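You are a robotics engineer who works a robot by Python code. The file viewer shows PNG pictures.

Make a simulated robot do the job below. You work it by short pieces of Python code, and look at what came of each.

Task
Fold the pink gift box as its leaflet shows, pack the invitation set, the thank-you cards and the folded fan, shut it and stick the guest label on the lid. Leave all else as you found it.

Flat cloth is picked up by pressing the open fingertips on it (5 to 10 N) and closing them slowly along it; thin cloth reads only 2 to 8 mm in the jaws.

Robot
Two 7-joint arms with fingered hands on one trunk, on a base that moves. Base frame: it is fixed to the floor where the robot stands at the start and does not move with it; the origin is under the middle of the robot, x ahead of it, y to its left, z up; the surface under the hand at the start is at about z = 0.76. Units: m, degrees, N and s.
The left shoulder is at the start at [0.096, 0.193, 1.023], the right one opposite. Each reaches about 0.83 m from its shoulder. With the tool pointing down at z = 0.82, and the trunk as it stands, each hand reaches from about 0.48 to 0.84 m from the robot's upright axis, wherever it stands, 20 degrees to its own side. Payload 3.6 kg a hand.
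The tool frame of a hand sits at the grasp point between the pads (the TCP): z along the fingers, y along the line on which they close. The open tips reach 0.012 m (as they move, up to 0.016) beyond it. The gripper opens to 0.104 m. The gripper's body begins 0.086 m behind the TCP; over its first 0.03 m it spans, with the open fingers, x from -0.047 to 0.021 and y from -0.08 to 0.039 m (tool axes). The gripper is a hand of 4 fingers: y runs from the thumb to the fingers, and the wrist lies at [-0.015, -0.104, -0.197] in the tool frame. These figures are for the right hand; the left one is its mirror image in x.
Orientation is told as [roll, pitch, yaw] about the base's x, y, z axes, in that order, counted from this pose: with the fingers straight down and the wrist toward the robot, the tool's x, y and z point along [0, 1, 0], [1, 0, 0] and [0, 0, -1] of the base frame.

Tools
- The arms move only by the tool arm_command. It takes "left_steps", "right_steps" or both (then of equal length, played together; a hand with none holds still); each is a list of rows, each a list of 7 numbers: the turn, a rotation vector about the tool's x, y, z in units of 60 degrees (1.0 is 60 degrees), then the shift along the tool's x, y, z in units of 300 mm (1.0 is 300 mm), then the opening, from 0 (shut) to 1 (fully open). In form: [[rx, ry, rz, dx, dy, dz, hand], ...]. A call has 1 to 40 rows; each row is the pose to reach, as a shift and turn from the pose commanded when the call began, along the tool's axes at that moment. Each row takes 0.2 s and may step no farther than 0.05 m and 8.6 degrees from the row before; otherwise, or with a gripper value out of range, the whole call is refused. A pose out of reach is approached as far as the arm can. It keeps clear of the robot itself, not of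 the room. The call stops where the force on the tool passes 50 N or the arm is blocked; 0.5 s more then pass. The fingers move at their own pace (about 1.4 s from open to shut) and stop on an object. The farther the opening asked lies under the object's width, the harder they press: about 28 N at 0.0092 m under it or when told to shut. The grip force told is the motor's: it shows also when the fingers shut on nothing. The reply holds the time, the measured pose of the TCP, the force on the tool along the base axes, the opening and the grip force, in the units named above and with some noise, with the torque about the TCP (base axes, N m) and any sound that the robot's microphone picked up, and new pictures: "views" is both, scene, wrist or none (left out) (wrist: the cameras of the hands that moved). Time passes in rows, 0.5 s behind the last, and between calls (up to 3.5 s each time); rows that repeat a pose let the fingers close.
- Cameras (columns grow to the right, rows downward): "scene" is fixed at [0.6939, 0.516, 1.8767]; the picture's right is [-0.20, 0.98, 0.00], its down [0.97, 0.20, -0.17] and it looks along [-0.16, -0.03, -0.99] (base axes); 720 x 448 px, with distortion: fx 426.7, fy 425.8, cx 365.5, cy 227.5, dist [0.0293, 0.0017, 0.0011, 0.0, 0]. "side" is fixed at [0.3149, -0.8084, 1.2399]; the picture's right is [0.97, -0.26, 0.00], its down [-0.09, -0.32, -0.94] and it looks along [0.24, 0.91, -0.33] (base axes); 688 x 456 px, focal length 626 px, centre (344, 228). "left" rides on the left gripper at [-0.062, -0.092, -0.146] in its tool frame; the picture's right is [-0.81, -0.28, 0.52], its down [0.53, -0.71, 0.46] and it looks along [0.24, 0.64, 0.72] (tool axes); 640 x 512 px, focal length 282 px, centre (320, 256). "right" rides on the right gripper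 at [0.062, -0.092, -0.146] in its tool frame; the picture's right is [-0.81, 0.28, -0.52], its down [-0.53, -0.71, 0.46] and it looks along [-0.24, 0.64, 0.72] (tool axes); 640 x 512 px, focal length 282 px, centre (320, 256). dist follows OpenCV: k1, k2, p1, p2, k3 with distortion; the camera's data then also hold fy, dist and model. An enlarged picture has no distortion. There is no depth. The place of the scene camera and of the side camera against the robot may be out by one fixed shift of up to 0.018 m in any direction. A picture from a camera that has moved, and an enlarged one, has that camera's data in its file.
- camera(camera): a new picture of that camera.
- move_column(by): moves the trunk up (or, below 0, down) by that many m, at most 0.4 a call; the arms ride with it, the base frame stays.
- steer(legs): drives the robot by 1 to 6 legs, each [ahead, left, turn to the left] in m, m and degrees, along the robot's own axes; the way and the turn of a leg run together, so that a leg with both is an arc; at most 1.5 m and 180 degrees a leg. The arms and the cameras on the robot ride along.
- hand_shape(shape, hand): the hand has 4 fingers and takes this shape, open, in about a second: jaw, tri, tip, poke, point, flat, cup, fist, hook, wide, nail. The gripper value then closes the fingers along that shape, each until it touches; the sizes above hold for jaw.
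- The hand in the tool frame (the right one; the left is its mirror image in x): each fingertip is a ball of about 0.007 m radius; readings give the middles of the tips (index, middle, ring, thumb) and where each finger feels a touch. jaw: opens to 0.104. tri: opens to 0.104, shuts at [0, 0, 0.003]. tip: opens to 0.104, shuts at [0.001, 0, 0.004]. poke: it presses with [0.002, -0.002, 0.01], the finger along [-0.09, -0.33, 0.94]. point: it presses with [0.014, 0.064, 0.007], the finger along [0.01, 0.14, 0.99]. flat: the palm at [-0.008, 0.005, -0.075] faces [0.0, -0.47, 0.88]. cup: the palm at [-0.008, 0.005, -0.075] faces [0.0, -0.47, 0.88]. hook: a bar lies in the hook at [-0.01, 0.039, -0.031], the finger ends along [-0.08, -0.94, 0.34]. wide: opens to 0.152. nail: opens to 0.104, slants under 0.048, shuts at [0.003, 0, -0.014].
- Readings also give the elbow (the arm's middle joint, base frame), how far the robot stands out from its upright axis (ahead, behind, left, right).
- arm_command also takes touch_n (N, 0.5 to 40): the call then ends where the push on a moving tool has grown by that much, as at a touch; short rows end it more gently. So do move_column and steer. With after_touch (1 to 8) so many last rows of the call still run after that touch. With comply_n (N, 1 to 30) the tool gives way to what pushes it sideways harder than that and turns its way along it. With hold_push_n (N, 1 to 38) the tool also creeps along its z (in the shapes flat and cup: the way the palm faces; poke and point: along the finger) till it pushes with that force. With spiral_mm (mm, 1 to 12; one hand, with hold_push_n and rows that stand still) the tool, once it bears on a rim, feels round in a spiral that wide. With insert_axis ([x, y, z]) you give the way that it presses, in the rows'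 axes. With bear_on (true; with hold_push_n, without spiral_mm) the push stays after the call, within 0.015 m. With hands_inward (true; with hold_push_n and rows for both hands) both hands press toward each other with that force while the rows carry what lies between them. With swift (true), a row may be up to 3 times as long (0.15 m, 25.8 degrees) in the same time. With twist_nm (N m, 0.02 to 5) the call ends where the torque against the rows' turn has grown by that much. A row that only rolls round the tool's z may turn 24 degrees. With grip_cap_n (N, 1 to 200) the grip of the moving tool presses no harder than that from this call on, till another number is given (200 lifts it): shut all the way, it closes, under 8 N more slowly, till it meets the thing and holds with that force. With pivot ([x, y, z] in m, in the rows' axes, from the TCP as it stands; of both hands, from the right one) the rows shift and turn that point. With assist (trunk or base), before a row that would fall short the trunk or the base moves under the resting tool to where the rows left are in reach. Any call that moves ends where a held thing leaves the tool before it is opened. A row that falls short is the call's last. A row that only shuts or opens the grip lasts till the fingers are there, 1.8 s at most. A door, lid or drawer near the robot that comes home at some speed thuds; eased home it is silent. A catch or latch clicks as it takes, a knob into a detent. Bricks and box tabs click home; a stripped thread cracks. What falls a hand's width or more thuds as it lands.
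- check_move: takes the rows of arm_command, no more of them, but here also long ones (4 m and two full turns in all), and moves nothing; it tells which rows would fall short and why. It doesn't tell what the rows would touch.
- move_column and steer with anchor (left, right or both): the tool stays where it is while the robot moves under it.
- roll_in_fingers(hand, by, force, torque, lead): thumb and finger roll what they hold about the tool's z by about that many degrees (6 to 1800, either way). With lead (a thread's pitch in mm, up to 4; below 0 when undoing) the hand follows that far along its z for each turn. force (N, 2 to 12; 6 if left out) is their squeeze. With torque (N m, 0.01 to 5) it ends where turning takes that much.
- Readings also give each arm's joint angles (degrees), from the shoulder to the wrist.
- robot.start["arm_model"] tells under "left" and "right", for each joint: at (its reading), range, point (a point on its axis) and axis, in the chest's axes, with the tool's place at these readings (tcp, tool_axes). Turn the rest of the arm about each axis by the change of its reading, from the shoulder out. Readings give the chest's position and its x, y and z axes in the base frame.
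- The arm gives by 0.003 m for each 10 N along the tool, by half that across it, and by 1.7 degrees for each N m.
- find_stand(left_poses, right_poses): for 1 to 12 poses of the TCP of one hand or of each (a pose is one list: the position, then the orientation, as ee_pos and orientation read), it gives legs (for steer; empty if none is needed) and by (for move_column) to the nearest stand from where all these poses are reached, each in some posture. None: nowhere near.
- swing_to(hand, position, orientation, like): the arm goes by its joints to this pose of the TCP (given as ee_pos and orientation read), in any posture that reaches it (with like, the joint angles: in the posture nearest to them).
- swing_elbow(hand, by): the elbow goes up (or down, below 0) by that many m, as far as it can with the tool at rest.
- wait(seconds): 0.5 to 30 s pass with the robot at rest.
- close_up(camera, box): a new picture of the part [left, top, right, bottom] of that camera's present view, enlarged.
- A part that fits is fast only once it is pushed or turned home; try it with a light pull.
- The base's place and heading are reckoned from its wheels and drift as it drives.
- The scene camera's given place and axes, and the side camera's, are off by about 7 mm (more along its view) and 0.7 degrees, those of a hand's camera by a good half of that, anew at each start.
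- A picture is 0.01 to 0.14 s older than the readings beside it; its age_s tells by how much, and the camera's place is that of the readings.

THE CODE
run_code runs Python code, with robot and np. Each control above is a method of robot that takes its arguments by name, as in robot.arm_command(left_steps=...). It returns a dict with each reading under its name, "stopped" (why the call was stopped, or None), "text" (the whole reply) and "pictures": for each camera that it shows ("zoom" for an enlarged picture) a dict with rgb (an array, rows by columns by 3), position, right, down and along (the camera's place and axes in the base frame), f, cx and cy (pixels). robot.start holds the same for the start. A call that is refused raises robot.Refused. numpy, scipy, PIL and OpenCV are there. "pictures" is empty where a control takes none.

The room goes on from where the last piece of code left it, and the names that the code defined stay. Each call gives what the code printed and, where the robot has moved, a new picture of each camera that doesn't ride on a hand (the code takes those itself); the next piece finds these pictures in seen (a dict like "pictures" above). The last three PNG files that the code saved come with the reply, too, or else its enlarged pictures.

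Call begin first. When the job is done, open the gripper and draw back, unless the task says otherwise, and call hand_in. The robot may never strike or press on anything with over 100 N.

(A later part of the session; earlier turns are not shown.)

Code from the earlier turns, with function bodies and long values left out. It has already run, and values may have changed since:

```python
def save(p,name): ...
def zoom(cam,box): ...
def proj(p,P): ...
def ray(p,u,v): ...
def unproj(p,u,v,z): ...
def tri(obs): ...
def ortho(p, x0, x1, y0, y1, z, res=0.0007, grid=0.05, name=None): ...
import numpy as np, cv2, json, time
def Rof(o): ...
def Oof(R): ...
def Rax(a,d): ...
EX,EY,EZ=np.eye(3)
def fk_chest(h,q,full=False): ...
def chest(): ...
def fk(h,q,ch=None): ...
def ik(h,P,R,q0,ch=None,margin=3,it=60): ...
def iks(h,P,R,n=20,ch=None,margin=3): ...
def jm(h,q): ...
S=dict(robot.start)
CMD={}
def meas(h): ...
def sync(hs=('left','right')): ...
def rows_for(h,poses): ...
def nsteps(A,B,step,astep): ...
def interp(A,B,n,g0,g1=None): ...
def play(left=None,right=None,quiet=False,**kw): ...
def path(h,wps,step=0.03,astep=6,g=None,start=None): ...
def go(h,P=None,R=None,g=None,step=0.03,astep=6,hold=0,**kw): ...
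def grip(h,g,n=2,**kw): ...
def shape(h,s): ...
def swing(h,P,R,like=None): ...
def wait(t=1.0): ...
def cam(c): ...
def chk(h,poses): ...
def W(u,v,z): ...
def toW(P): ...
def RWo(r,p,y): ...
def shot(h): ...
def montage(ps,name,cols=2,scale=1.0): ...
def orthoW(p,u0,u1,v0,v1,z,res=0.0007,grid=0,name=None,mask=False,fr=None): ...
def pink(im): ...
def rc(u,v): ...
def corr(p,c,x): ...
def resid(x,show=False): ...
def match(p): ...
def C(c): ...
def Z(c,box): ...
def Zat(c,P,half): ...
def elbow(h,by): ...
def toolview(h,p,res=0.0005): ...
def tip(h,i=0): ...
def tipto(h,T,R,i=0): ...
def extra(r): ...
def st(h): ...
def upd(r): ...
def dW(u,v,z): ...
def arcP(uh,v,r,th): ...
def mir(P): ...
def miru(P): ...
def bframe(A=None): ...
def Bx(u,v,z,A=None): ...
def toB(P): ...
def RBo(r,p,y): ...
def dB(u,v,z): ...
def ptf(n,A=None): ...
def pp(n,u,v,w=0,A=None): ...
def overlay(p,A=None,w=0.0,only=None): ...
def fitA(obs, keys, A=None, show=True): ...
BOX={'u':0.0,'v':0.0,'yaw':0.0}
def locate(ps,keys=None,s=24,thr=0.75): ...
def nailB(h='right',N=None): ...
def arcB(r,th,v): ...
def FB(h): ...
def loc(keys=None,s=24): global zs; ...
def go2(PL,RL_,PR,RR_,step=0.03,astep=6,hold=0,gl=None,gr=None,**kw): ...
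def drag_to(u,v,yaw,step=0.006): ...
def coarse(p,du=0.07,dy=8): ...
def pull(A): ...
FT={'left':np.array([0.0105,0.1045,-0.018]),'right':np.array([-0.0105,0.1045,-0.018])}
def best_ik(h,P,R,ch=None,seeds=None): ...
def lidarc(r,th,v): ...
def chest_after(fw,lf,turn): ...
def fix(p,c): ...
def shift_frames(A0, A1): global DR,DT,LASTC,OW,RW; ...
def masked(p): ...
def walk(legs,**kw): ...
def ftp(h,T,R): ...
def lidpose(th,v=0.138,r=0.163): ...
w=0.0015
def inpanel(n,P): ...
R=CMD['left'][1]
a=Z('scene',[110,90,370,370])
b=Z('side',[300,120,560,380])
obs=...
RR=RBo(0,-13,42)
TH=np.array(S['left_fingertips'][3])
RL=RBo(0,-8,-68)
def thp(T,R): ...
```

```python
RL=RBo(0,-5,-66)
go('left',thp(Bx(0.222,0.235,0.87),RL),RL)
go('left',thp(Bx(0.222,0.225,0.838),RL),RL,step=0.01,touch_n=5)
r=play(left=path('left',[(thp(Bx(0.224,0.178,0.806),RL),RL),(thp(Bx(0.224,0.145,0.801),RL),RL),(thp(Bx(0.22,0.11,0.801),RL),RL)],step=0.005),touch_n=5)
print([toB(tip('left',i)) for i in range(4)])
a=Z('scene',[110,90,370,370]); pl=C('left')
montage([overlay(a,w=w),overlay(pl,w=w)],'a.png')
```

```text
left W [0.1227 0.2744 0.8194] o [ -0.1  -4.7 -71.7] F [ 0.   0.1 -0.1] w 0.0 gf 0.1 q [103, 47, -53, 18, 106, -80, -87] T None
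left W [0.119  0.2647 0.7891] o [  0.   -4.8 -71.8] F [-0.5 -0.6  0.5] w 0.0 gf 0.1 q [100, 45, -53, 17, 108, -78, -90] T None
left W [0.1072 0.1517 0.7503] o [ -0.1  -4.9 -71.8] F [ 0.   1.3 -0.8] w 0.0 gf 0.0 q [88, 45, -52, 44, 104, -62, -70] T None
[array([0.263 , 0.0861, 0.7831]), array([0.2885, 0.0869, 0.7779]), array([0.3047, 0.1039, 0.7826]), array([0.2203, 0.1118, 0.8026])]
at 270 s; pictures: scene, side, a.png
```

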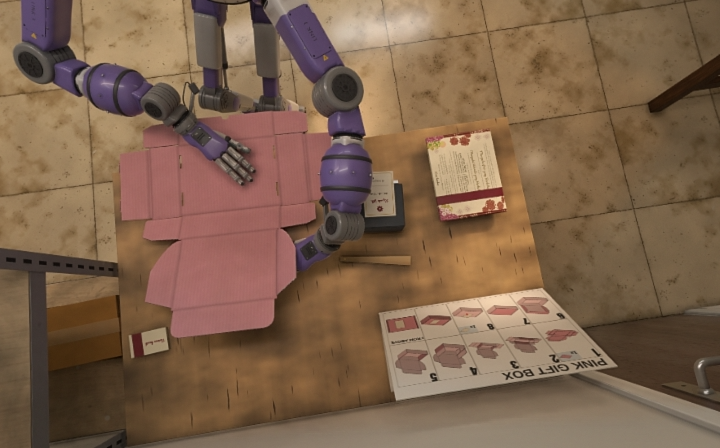

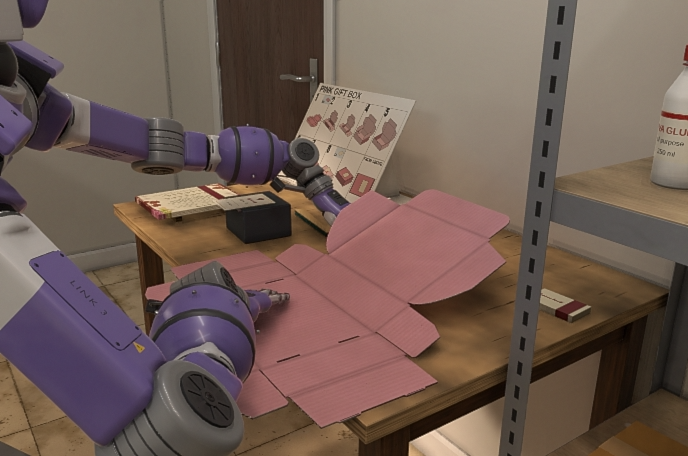

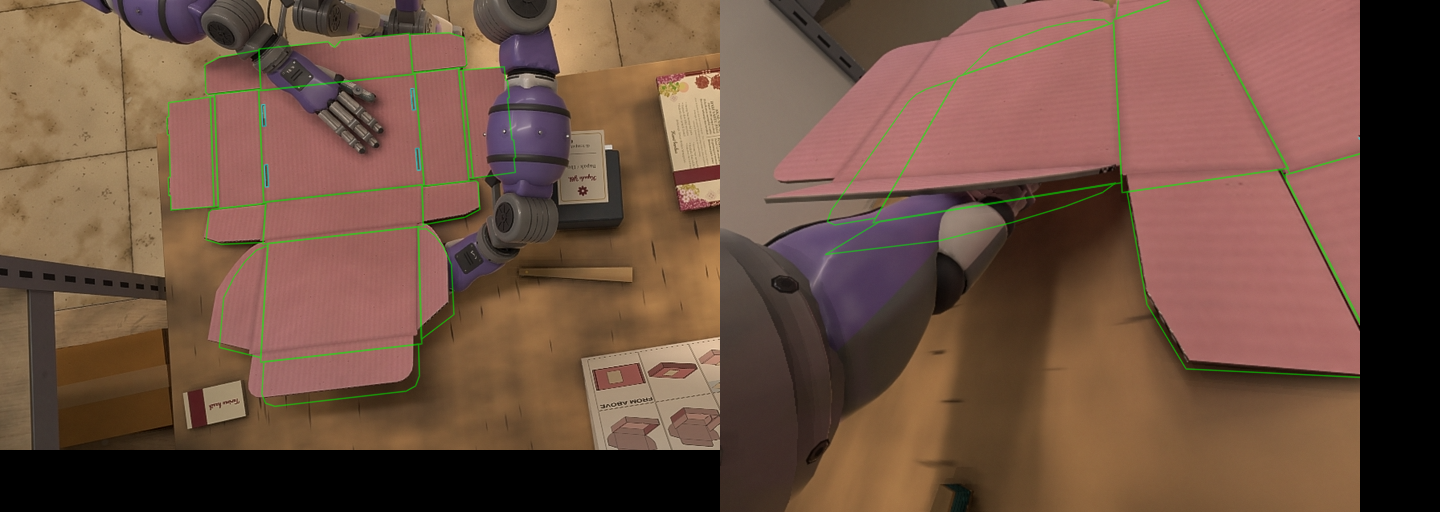

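```python
def thpose(ph,v=0.105,r=0.11):
    yaw=np.interp(ph,[18,50,90],[-66,-74,-82]); R=RBo(0,-8,yaw)
    return thp(lidarc(np.interp(ph,[18,45],[0.13,r]),ph,v),R),R
for seg in ((24,32,40),(48,56,64),(72,80,88),(96,102,108)):
    ps=path('left',[thpose(t) for t in seg],step=0.008); r=play(left=ps+ps[-1:]*3); print('   R',FB('right').round(1))
    if r['stopped'] or np.linalg.norm(S['left_force'])>7: break
a=Z('scene',[110,90,370,370]); b=Z('side',[230,100,530,400]); pl=C('left'); pr=C('right')
montage([overlay(a,w=w,only=['base','oL','oR','F']),b,pl,pr],'a.png')
```

```text
left W [0.0762 0.145  0.7795] o [ -0.5  -7.6 -77.1] F [ 3.2  0.1 -1.8] w 0.0 gf 0.3 q [84, 52, -49, 58, 107, -64, -67] T [None, None, None, [-0.0426, 0.0458, -0.0589]]
   R [ 1.9  0.2 12.1]
left W [0.0432 0.1457 0.8059] o [  0.1  -7.5 -82.3] F [ 1.1  0.5 -2.6] w 0.0 gf 0.1 q [82, 58, -48, 71, 108, -65, -64] T [None, None, None, [-0.0479, 0.0558, -0.052]]
   R [ 0.6  0.5 11.9]
left W [0.0022 0.1479 0.8182] o [ -0.4  -7.6 -86.9] F [ 1.  -0.7  0.8] w 0.0 gf 0.2 q [78, 63, -46, 81, 111, -66, -64] T [None, None, None, [-0.048, 0.0545, -0.0466]]
   R [ 0.4  0.3 11.2]
left W [-0.0338  0.1498  0.8154] o [ -0.4  -7.8 -87.7] F [ 1.5 -0.8 -0.8] w 0.0 gf 0.1 q [71, 70, -45, 92, 113, -60, -62] T [None, None, None, [-0.0472, 0.0588, -0.0408]]
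   R [-0.5 -0.4 12.8]
at 278 s; pictures: scene, side, a.png
```

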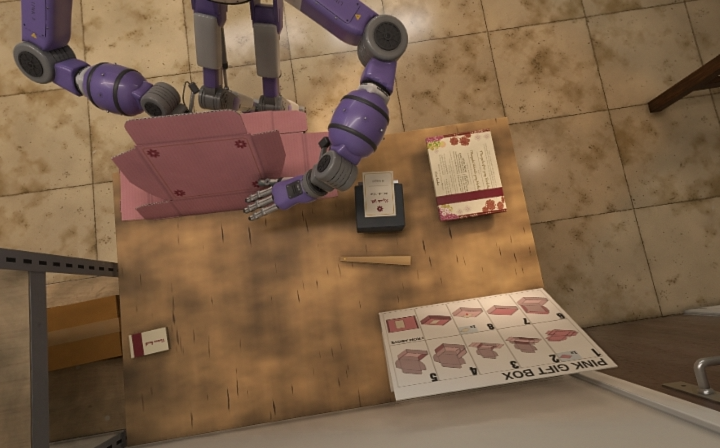

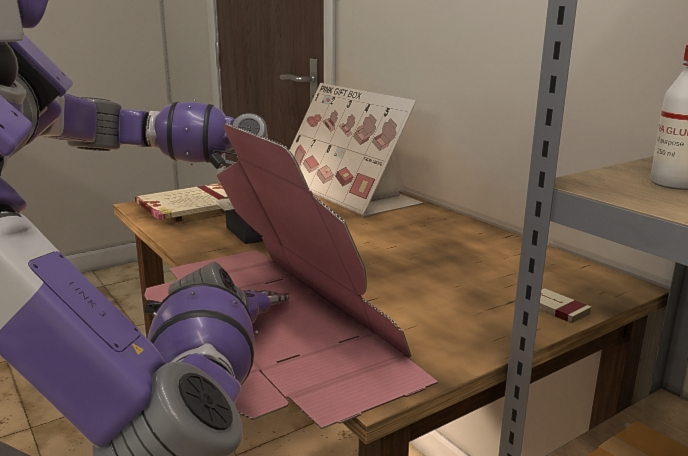

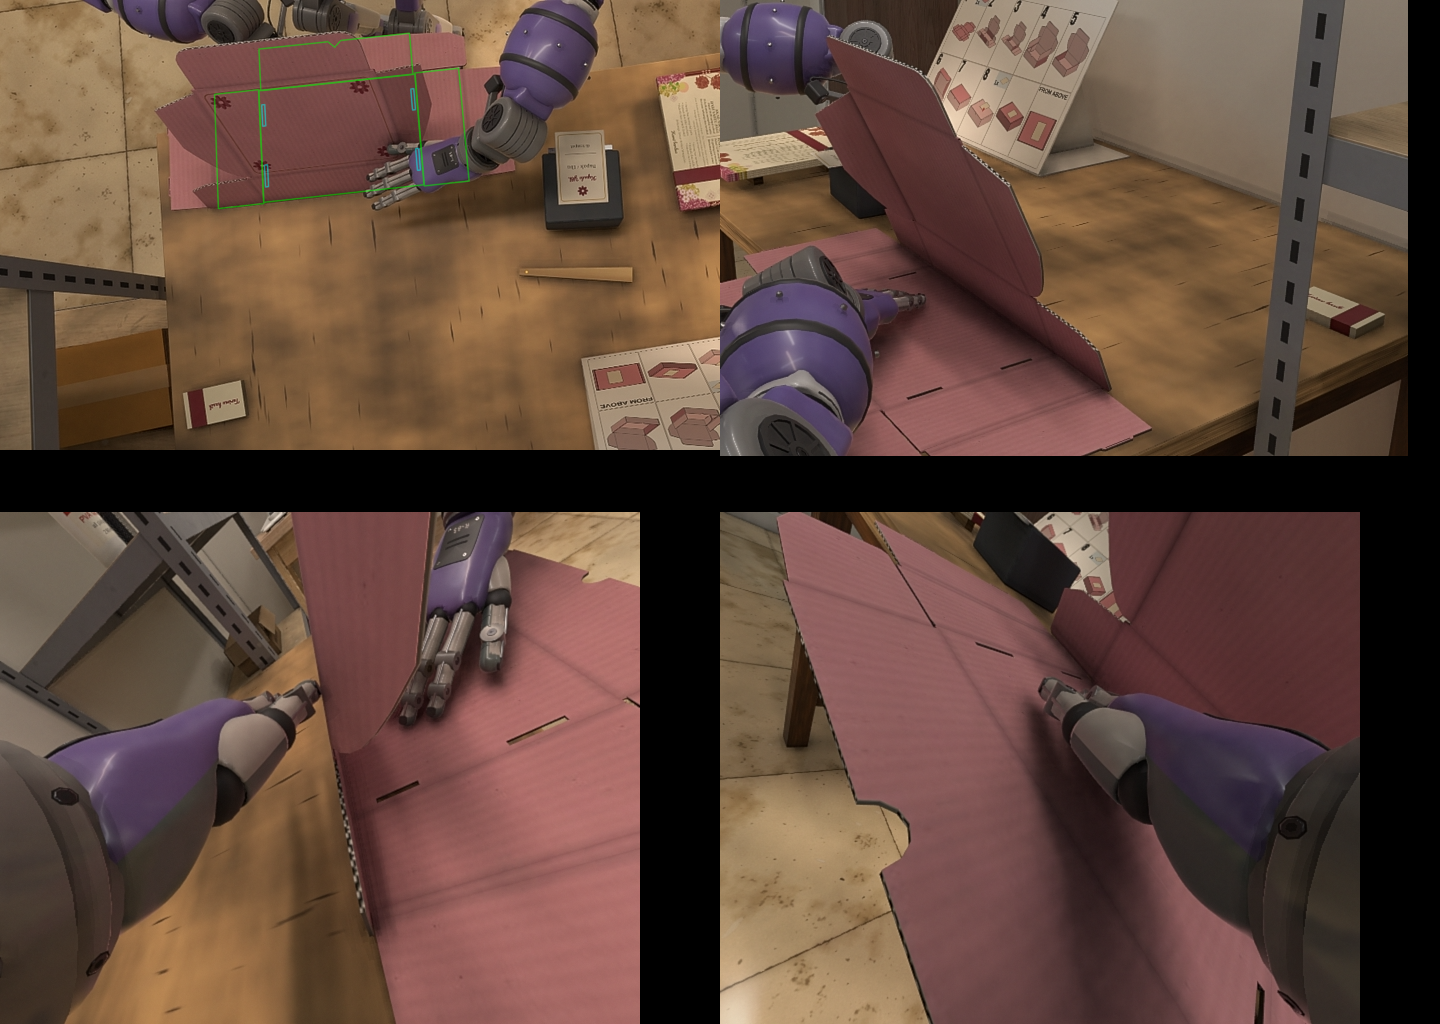

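```python
def fitshow(obs,keys,ps):
    BOX.update(fitA(obs,keys)); montage([overlay(p,w=0.0) for p in ps],'a.png')
obs=[(b,'fR',(0.331,-0.184,0),(291,184)),(b,'eBR',(0.152,-0.22,0),(379,352)),(b,'fL',(0.331,0.184,w),(96,113)),(a,'fR',(0.331,-0.184,-w),(156,111)),(a,'fL',(0.331,0.184,-w),(423,64))]
BOX.update(fitA(obs,['B','lid','fL']))
ps=path('left',[thpose(t) for t in (100,90,80,70,62)],step=0.006); r=play(left=ps+ps[-1:]*3); wait(2)
a=Z('scene',[110,90,370,370]); b=Z('side',[230,100,530,400]); pl=C('left')
BOX['B']=88
montage([overlay(a),overlay(b),overlay(pl)],'a.png')
```

```text
{'B': 108.969, 'lid': 6.732, 'fL': 28.8155} res mm [1.7 2.  0.7 3.3 3.1]
left W [0.0465 0.146  0.8071] o [ -0.1  -7.9 -82.3] F [-0.3  0.6 -0.2] w 0.0 gf 0.1 q [82, 57, -48, 69, 108, -66, -65] T None
at 284 s; pictures: scene, side, a.png
```

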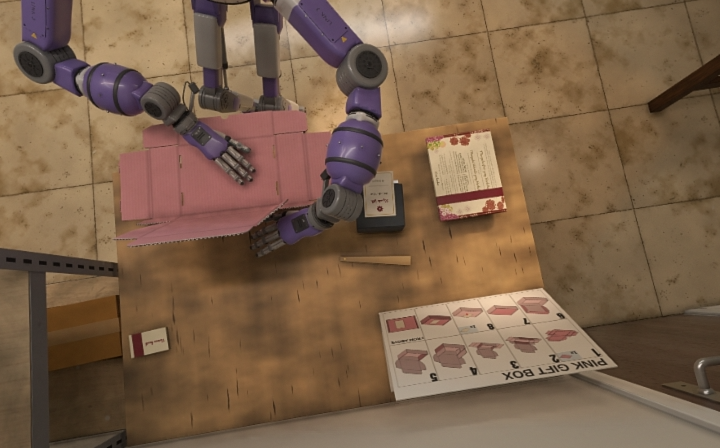

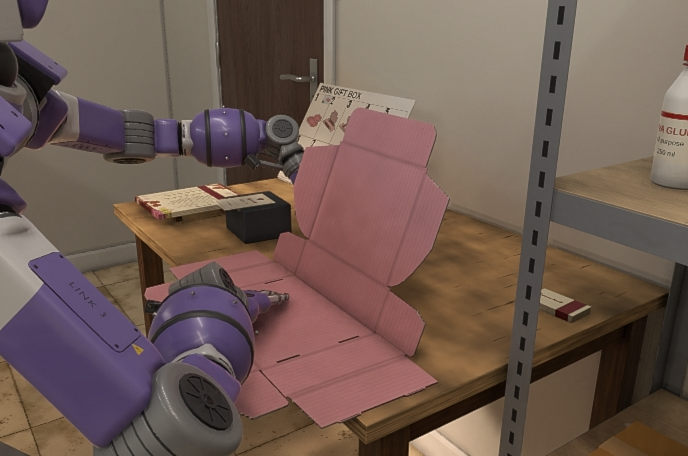

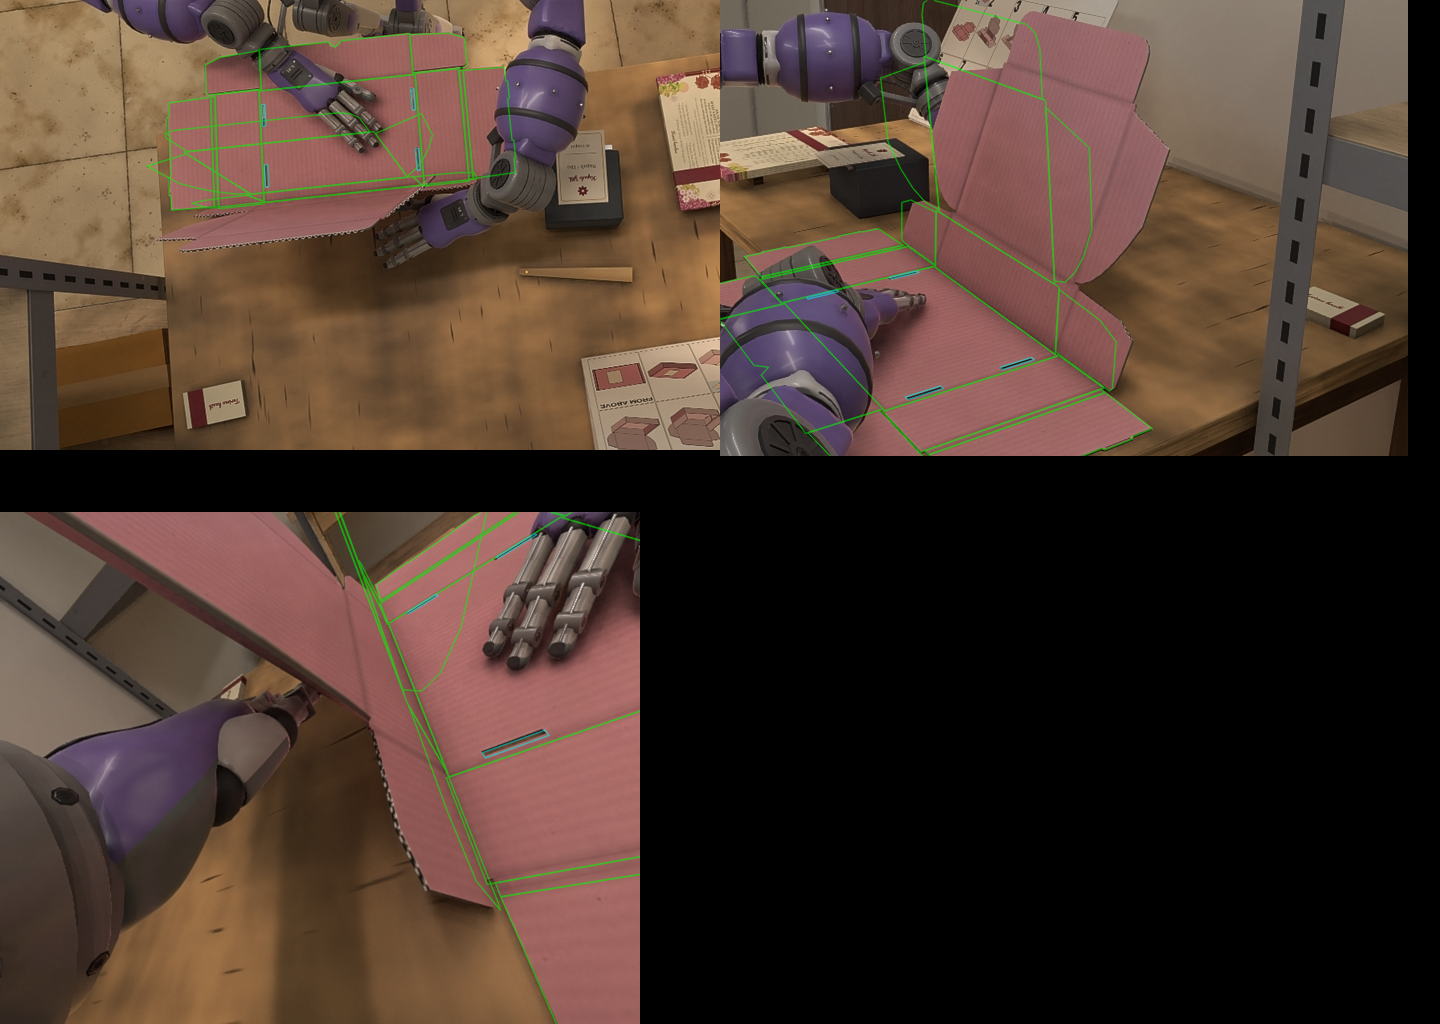

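```python
ps=path('left',[thpose(t) for t in (55,48,42)],step=0.006); r=play(left=ps+ps[-1:]*3); wait(2)
a=Z('scene',[110,90,370,370]); b=Z('side',[230,100,530,400]); pl=C('left')
BOX.update(B=65,lid=0)
montage([overlay(a),overlay(b)],'a.png')
```

```text
left W [0.0735 0.1458 0.7826] o [ -0.2  -8.  -77.9] F [-0.3 -0.3  0.2] w 0.0 gf 0.1 q [83, 52, -48, 60, 106, -65, -67] T None
at 288 s; pictures: scene, side, a.png
```

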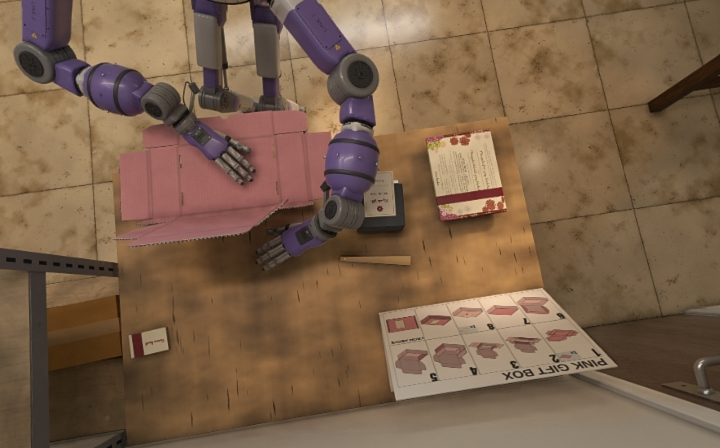

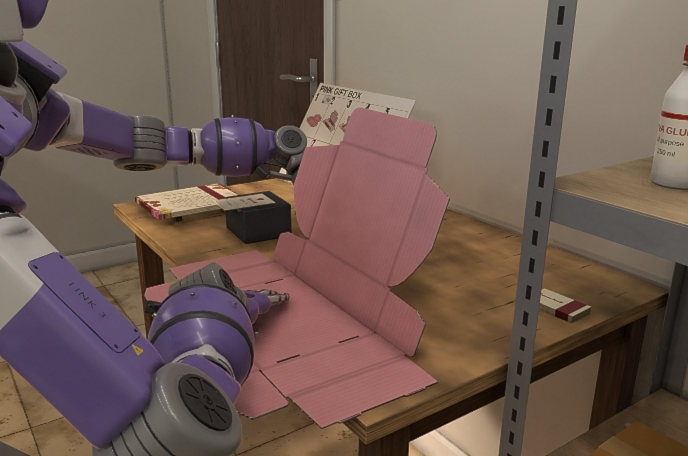

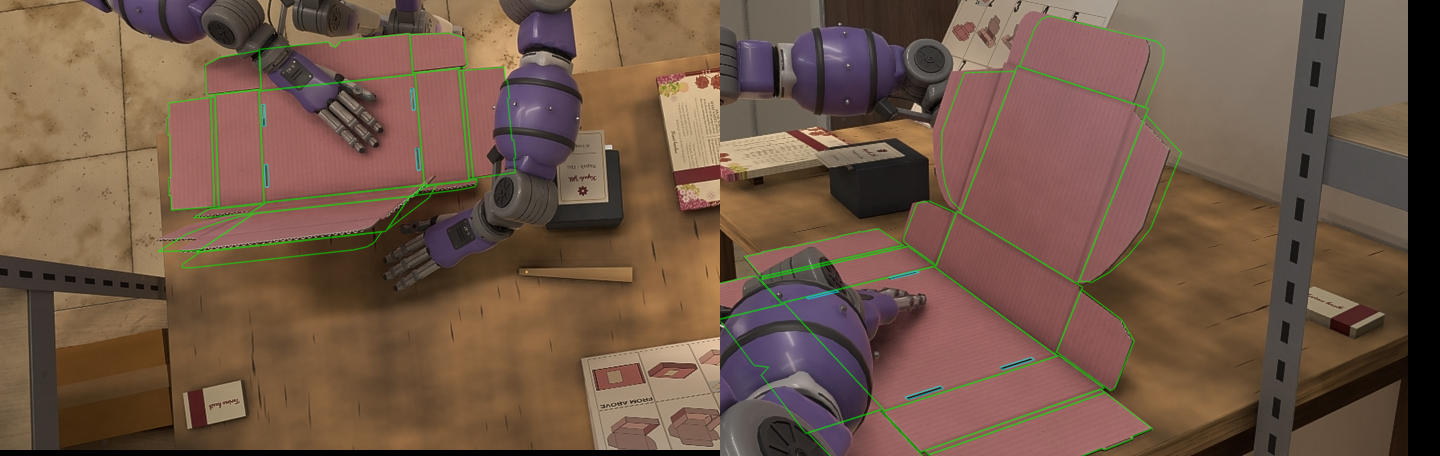

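```python
ps=path('left',[thpose(t) for t in range(50,116,8)],step=0.012); play(left=ps)
for t in (122,129):
    ps=path('left',[thpose(t)],step=0.005); r=play(left=ps+ps[-1:]*3); print('   R',FB('right').round(1))
b0=Z('side',[200,100,500,400]); wait(2)
ps=path('left',[thpose(t) for t in range(122,60,-8)],step=0.008); r=play(left=ps+ps[-1:]*3); wait(2)
a=Z('scene',[110,90,370,370]); b=Z('side',[230,100,530,400])
BOX.update(B=130,lid=7); o0=overlay(b0)
BOX.update(B=90,lid=3)
montage([overlay(a),overlay(b),o0],'a.png')
```

```text
left W [-0.0465  0.1527  0.8091] o [ -0.3  -7.7 -87.5] F [ 1.9 -0.5  0.9] w 0.0 gf 0.1 q [69, 72, -46, 95, 114, -58, -62] T [None, None, None, [-0.0463, 0.0591, -0.04]]
left W [-0.0585  0.153   0.8017] o [ -0.4  -7.9 -87.6] F [ 1.5 -0.2  0.8] w 0.0 gf 0.2 q [67, 73, -46, 97, 114, -55, -62] T [None, None, None, [-0.0471, 0.0594, -0.0402]]
   R [-1.2 -0.8 12.7]
left W [-0.0696  0.1552  0.7951] o [ -0.5  -7.8 -87.6] F [ 1.  -0.1  1.9] w 0.0 gf 0.0 q [64, 75, -46, 99, 115, -53, -63] T [None, None, None, [-0.0471, 0.0592, -0.0404]]
   R [ 0.4 -0.8 11.2]
left W [0.041  0.1454 0.808 ] o [ -0.2  -7.8 -82.8] F [ 0.5 -0.2  0.3] w 0.0 gf 0.0 q [81, 58, -47, 71, 108, -66, -64] T None
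at 305 s; pictures: scene, side, a.png
```

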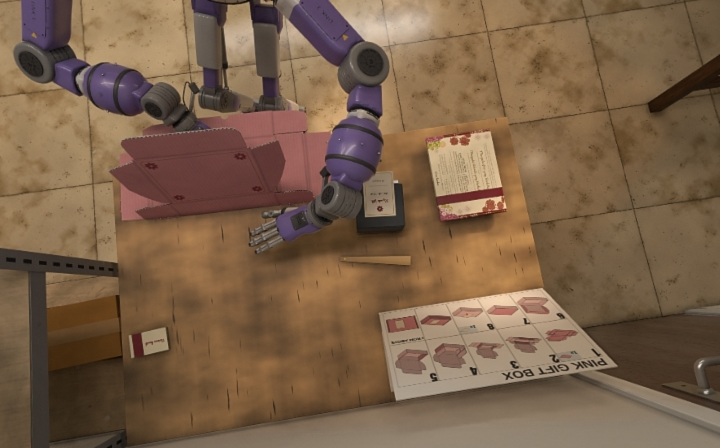

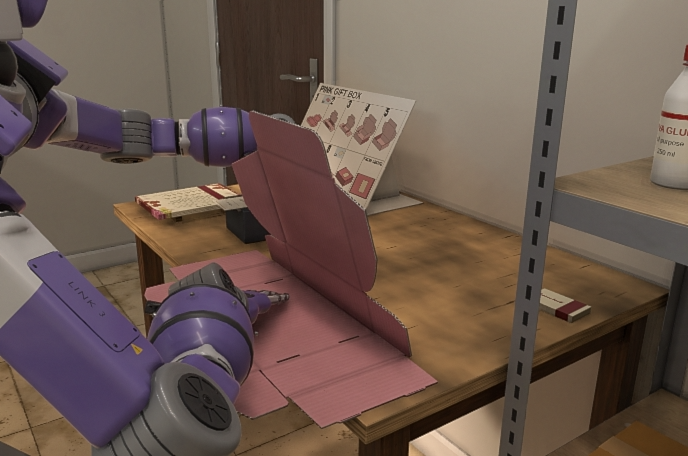

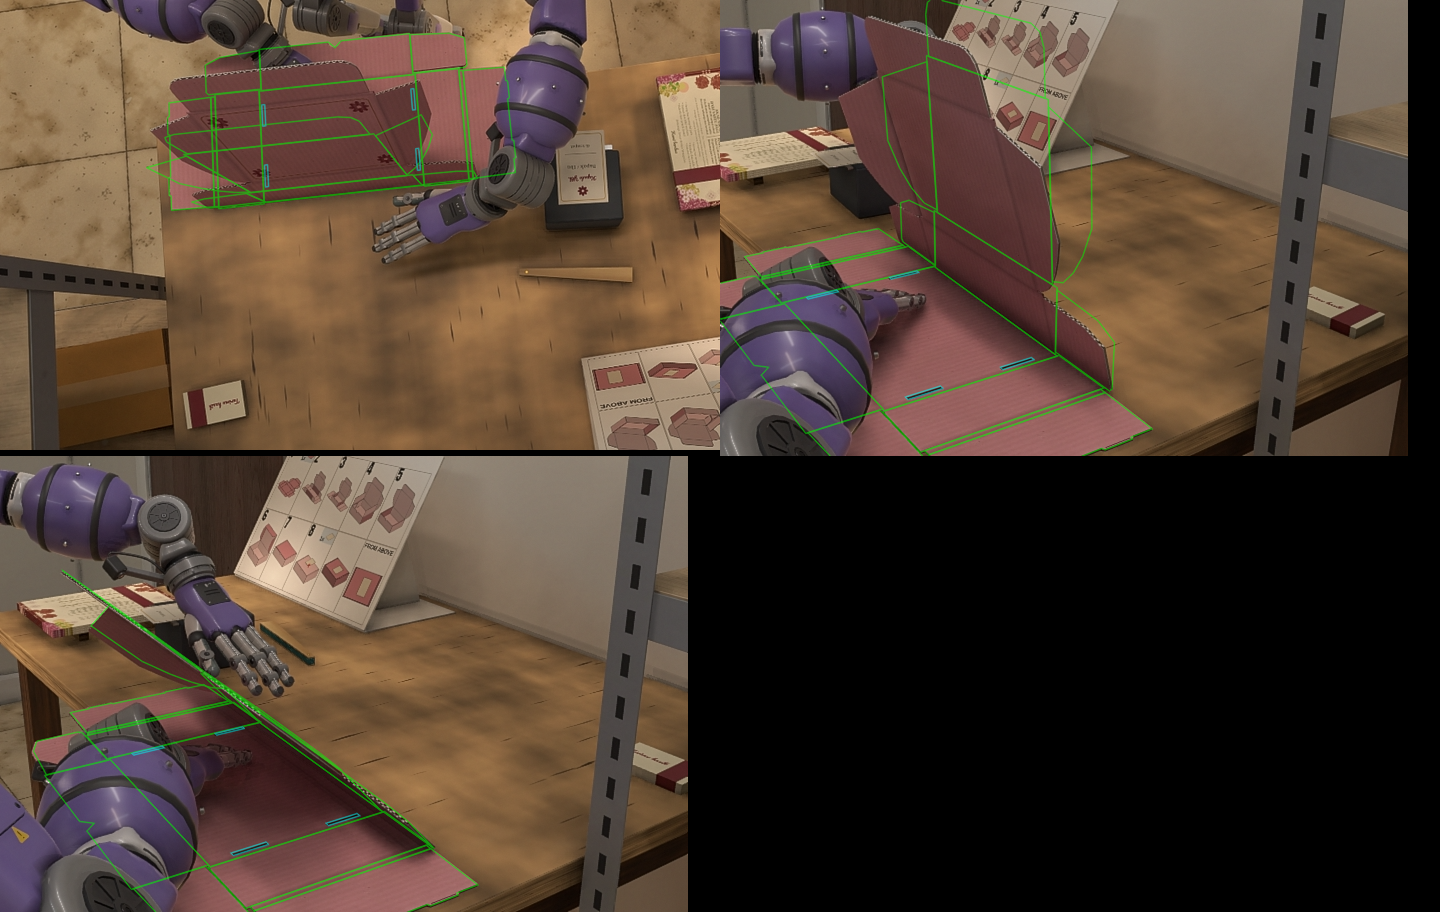

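```python
obs=[(b,'fR',(0.331,-0.184,w),(324,168)),(b,'lid',(0.361,-0.12,w),(276,114)),(b,'eBR',(0.152,-0.22,w),(385,350)),(b,'fL',(0.331,0.184,w),(119,98)),(a,'fR',(0.331,-0.184,-w),(151,131)),(a,'fL',(0.331,0.184,-w),(416,84)),(b,'B',(0.1706,-0.126,w),(325,290))]
BOX.update(fitA(obs,['B','lid','fL']))
R=CMD['left'][1]; P=CMD['left'][0]
play(left=path('left',[(P+dB(0.0,0.05,0.04),R),(P+dB(-0.02,0.14,0.10),R),(Bx(-0.05,0.36,1.0),RBo(0,-5,-50))]))
R=CMD['right'][1]; P=CMD['right'][0]
play(right=path('right',[(P+dB(0,0,0.03),R),(P+dB(-0.02,-0.1,0.12),RBo(0,-5,45)),(Bx(-0.12,-0.22,1.0),RBo(0,-5,40))]))
x,y,hd=S['robot x, y, heading']; print(toB([x,y,0]), hd-np.degrees(np.arctan2(bframe()[1][1,0],bframe()[1][0,0])))
```

```text
{'B': 99.104, 'lid': 7.5796, 'fL': 35.3172} res mm [3.5 2.9 3.9 1.6 4.1 4.8 0.8]
left W [-0.158   0.3634  1.0033] o [  0.1  -4.6 -55.8] F [0.5 0.2 0.1] w 0.0 gf 0.0 q [88, 130, -62, 114, 144, -56, -58] T None
right W [-0.2783 -0.2022  0.9986] o [ 0.3 -2.6 33.7] F [ 0.8  0.5 -0.1] w 0.0962 gf 0.0 q [111, 66, -58, 136, 92, -70, 15] T None
[-0.4663  0.0075  0.    ] -15.84874749417424
at 311 s; pictures: scene, side
```

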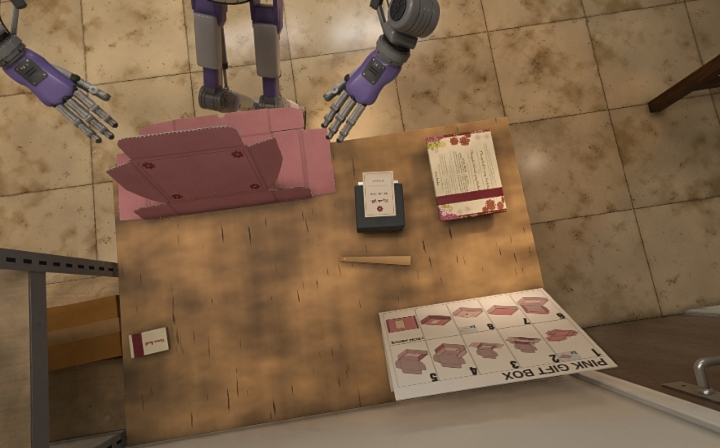

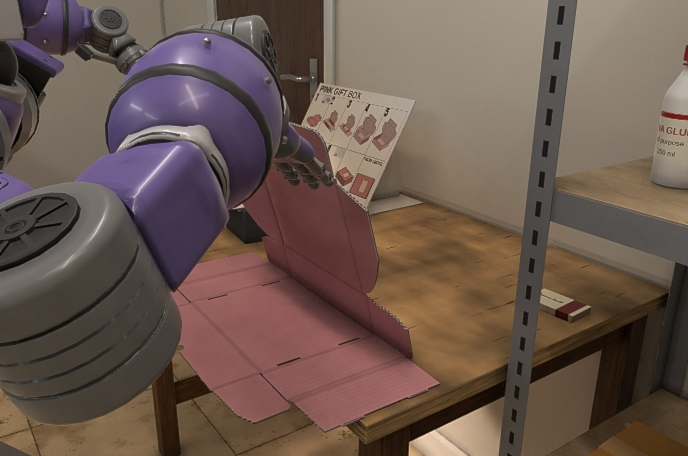

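```python
def walk_to(P,hd_t):
    x,y,hd=S['robot x, y, heading']; d=Rax(EZ,hd).T@(np.asarray(P)-[x,y,0])
    return walk([[float(d[0]),float(d[1]),0],[0,0,float(hd_t-hd)]])
def byaw(): R=bframe()[1]; return np.degrees(np.arctan2(R[1,0],R[0,0]))
walk_to(Bx(-0.63,0.0,0),byaw())
shape('left','jaw'); shape('right','nail'); grip('right',0.44,n=3,quiet=True)
go2(Bx(-0.1,0.14,0.93),RBo(0,5,-35),Bx(-0.16,-0.13,0.90),RBo(0,0,15))
wait(0.5); pl=C('left'); pr=C('right'); b=Z('side',[180,230,460,430]); a=Z('scene',[110,90,370,250])
A0=dict(BOX); K=['sBL','sFL','sBR','sFR','iFL','iFR']
for p in (masked(pl),masked(pr),b,a):
    BOX.update(A0); locate([p],K,s=30)
montage([overlay(pl,w=w),overlay(pr,w=w),overlay(a,w=w),overlay(b,w=w)],'a.png')
```

```text
[-0.1552, -0.088, 17.9] None 
left W [-0.2318  0.1481  0.9301] o [ -0.1   4.9 -41.1] F [ 0.7  0.6 -0.5] w 0.104 gf 0.0 q [-12, 142, 32, 112, 104, -27, 23] T None
right W [-0.3192 -0.1126  0.9011] o [-0.1 -0.2  8.9] F [ 0.2 -0.3  0.3] w 0.0453 gf 0.1 q [101, 56, -69, 133, 52, -81, 59] T None
box [-154.6   -4.8   -4.7] n 5 [0.7 0.8 0.5 0.2 1.5]
box [-153.8   -4.9   -4.6] n 3 [0.3 0.2 0.3]
box [-153.8   -6.2   -4.6] n 5 [0.5 0.3 0.1 0.2 0.7]
box [-152.2   -5.1   -4.5] n 2 [0.1 0.1]
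at 321 s; pictures: scene, side, a.png
```

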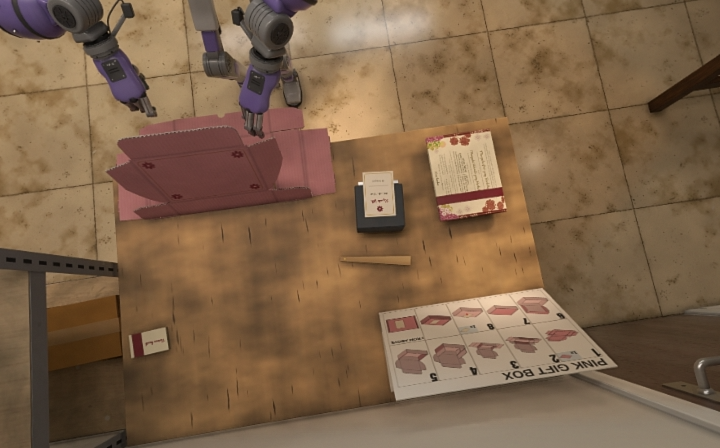

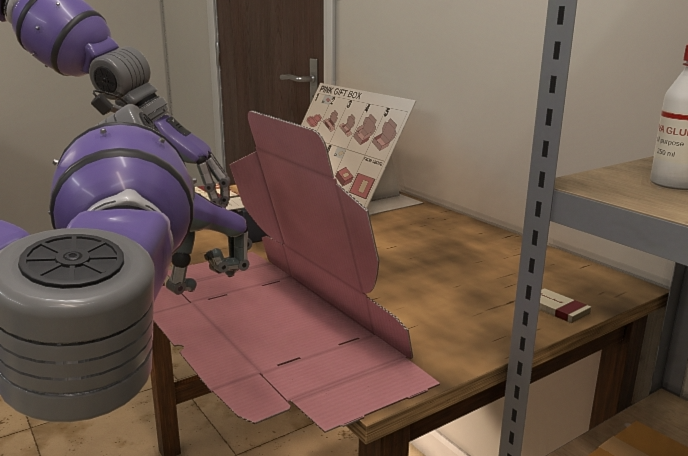

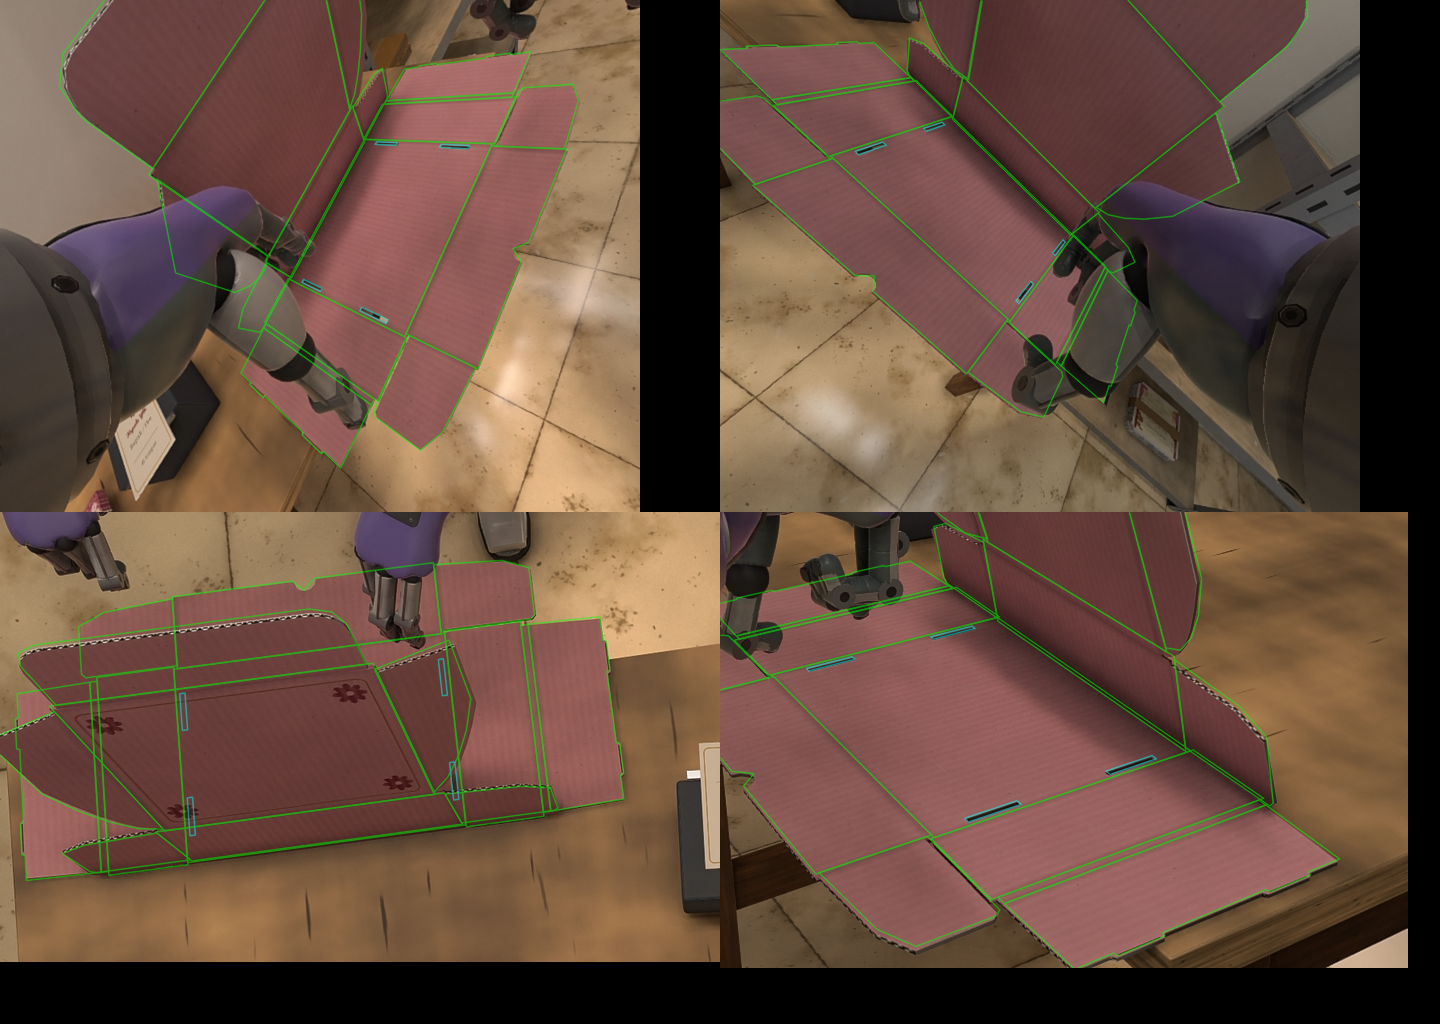

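```python
BOX.update(u=-0.1542,v=-0.0049,yaw=-4.65)
go('left',Bx(-0.17,0.26,1.02),RBo(0,-5,-15))
if S['left_joint angles'][0]<60:
    swing('left',Bx(-0.17,0.26,1.02),RBo(0,-5,-15),like=[115,60,-65,125,70,-80,40])
RL=RBo(0,-2,-65)
play(left=path('left',[(Bx(-0.08,0.15,0.88),RBo(0,-2,-50)),(Bx(-0.02,0.065,0.82),RL),(Bx(0.0,0.06,0.79),RL)]))
go('left',Bx(0.0,0.06,0.765),RL,step=0.003,touch_n=4)
play(left=[(CMD['left'][0],RL,1.0)]*10,hold_push_n=14,bear_on=True)
wait(1); st('left'); print([toB(tip('left',i)) for i in range(4)])
RR=RBo(0,-25,0)
TR=np.array(S['right_fingertips'][3]); IR=np.array(S['right_fingertips'][0]); print(TR,IR)
for T in (Bx(-0.19,-0.07,0.80),Bx(-0.19,-0.07,0.749),Bx(-0.158,-0.07,0.749)):
    P=T-RR@TR; print(best_ik('right',P,RR), toB(P+RR@IR))
```

```text
left W [-0.3032  0.2681  1.0186] o [  0.   -5.2 -19.7] F [0.8 0.2 0.8] w 0.104 gf 0.1 q [28, 106, 19, 135, 84, -55, 43] T None
left W [-0.3019  0.2674  1.0202] o [ -0.3  -4.7 -19.5] F [ 0.8 -0.5  0.5] w 0.104 gf 0.0 q [104, 82, -49, 134, 78, -76, 40] T None
left W [-0.1516  0.0565  0.7898] o [  0.3  -2.  -69.9] F [ 0.5 -0.6  0.7] w 0.104 gf 0.1 q [94, 29, -65, 72, 83, -57, -32] T None
  stopped: stopped in row 9 (left hand): the force on the tool changed by as much as was asked; the commanded pose now lies on the row's line, as far along as the tool got
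left W [-0.148   0.0558  0.7733] o [  0.3  -1.9 -69.9] F [-0.3 -0.3  1.1] w 0.0977 gf 0.0 q [93, 28, -66, 70, 82, -56, -33] T [None, None, None, [0.0001, -0.0597, 0.0078]]
left W [-0.1468  0.0539  0.7718] o [  0.6  -1.9 -69.5] F [-1.5  2.  14.9] w 0.096 gf 0.1 q [92, 27, -65, 69, 82, -56, -34] T [None, [0.008, 0.063, 0.0118], None, [-0.003, -0.0654, 0.0069]]
left W [-0.1462  0.0546  0.7724] o [  0.5  -1.9 -69.4] F [-0.3  2.7 13.5] w 0.0959 gf 0.0 q [92, 27, -65, 69, 82, -55, -33] T [None, [0.0085, 0.063, 0.0109], None, [-0.0033, -0.0653, 0.007]]
[array([0.0226, 0.0043, 0.7716]), array([0.0381, 0.0101, 0.7708]), array([0.0538, 0.0178, 0.774 ]), array([-0.0233,  0.1135,  0.7698])]
[ 0.0009 -0.0299 -0.015 ] [ 0.0012  0.0298 -0.0134]
[ 55.0418  38.2664 -61.5019 133.7021 -18.3451 -83.0727  67.9278] [-0.1352 -0.0697  0.8238]
[ 50.8629  38.0714 -63.6196 126.2374 -24.5883 -75.4925  72.7814] [-0.1352 -0.0697  0.7728]
[ 63.253   39.338  -72.5082 121.2472 -19.0891 -75.4324  79.6707] [-0.1032 -0.0697  0.7728]
at 336 s; pictures: scene, side
```

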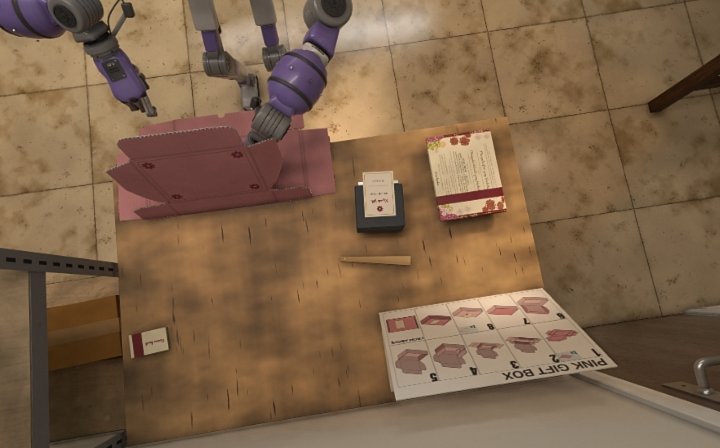

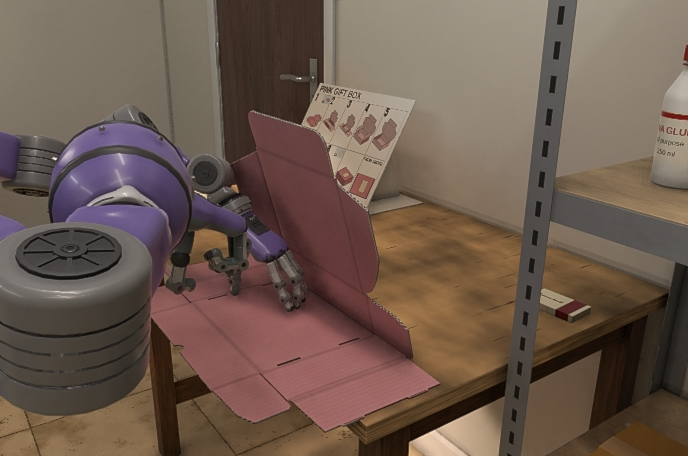

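```python
RR=RBo(0,-27,0)
def trp(T,R): return np.asarray(T)-R@TR
play(right=path('right',[(trp(Bx(-0.19,-0.08,0.82),RR),RR),(trp(Bx(-0.188,-0.07,0.775),RR),RR)]))
play(right=path('right',[(trp(Bx(-0.188,-0.07,0.75),RR),RR),(trp(Bx(-0.157,-0.07,0.75),RR),RR)],step=0.005),touch_n=4)
print(toB(tip('right',3)),toB(tip('right',0)),toW(S['right_elbow']))
def fpose(ph,r=0.061):
    R=RBo(0,np.interp(ph,[0,70],[-27,-8]),0); return trp(arcB(r,ph,-0.07),R),R
for seg in ((-5,2,10),(20,30,40,50)):
    ps=path('right',[fpose(t) for t in seg],step=0.005); r=play(right=ps+ps[-1:]*3); print('   L',FB('left').round(1))
pr=C('right'); b=Z('side',[180,230,460,430]); BOX['F']=58
montage([overlay(pr),overlay(b)],'a.png')
```

```text
right W [-0.3119 -0.0647  0.7752] o [ -0.2 -27.2  -4.5] F [ 0.6  0.7 -0.1] w 0.0453 gf 0.1 q [76, 43, -89, 129, -20, -85, 90] T None
right W [-0.2815 -0.0669  0.7508] o [ -0.2 -27.2  -4.4] F [0.  0.1 0. ] w 0.0453 gf 0.0 q [76, 41, -88, 121, -19, -79, 91] T None
[-0.1553 -0.0713  0.7505] [-0.1015 -0.0708  0.7763] [-0.5548 -0.3357  0.929 ]
right W [-0.2804 -0.0668  0.7698] o [  0.1 -24.9  -4.6] F [-0.2  0.8 -4.5] w 0.0458 gf 0.1 q [79, 42, -87, 124, -13, -80, 89] T [None, None, None, [0.0013, -0.0269, -0.0191]]
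   L [-2.   2.4 14.4]
right W [-0.2628 -0.0664  0.7999] o [  0.2 -14.2  -4.4] F [-3.8 -2.7 -4.6] w 0.0454 gf 0.0 q [87, 41, -80, 122, 10, -81, 80] T [None, None, None, [0.0005, -0.0248, -0.0168]]
   L [ 0.7  2.5 14. ]
at 351 s; pictures: scene, side, a.png
```

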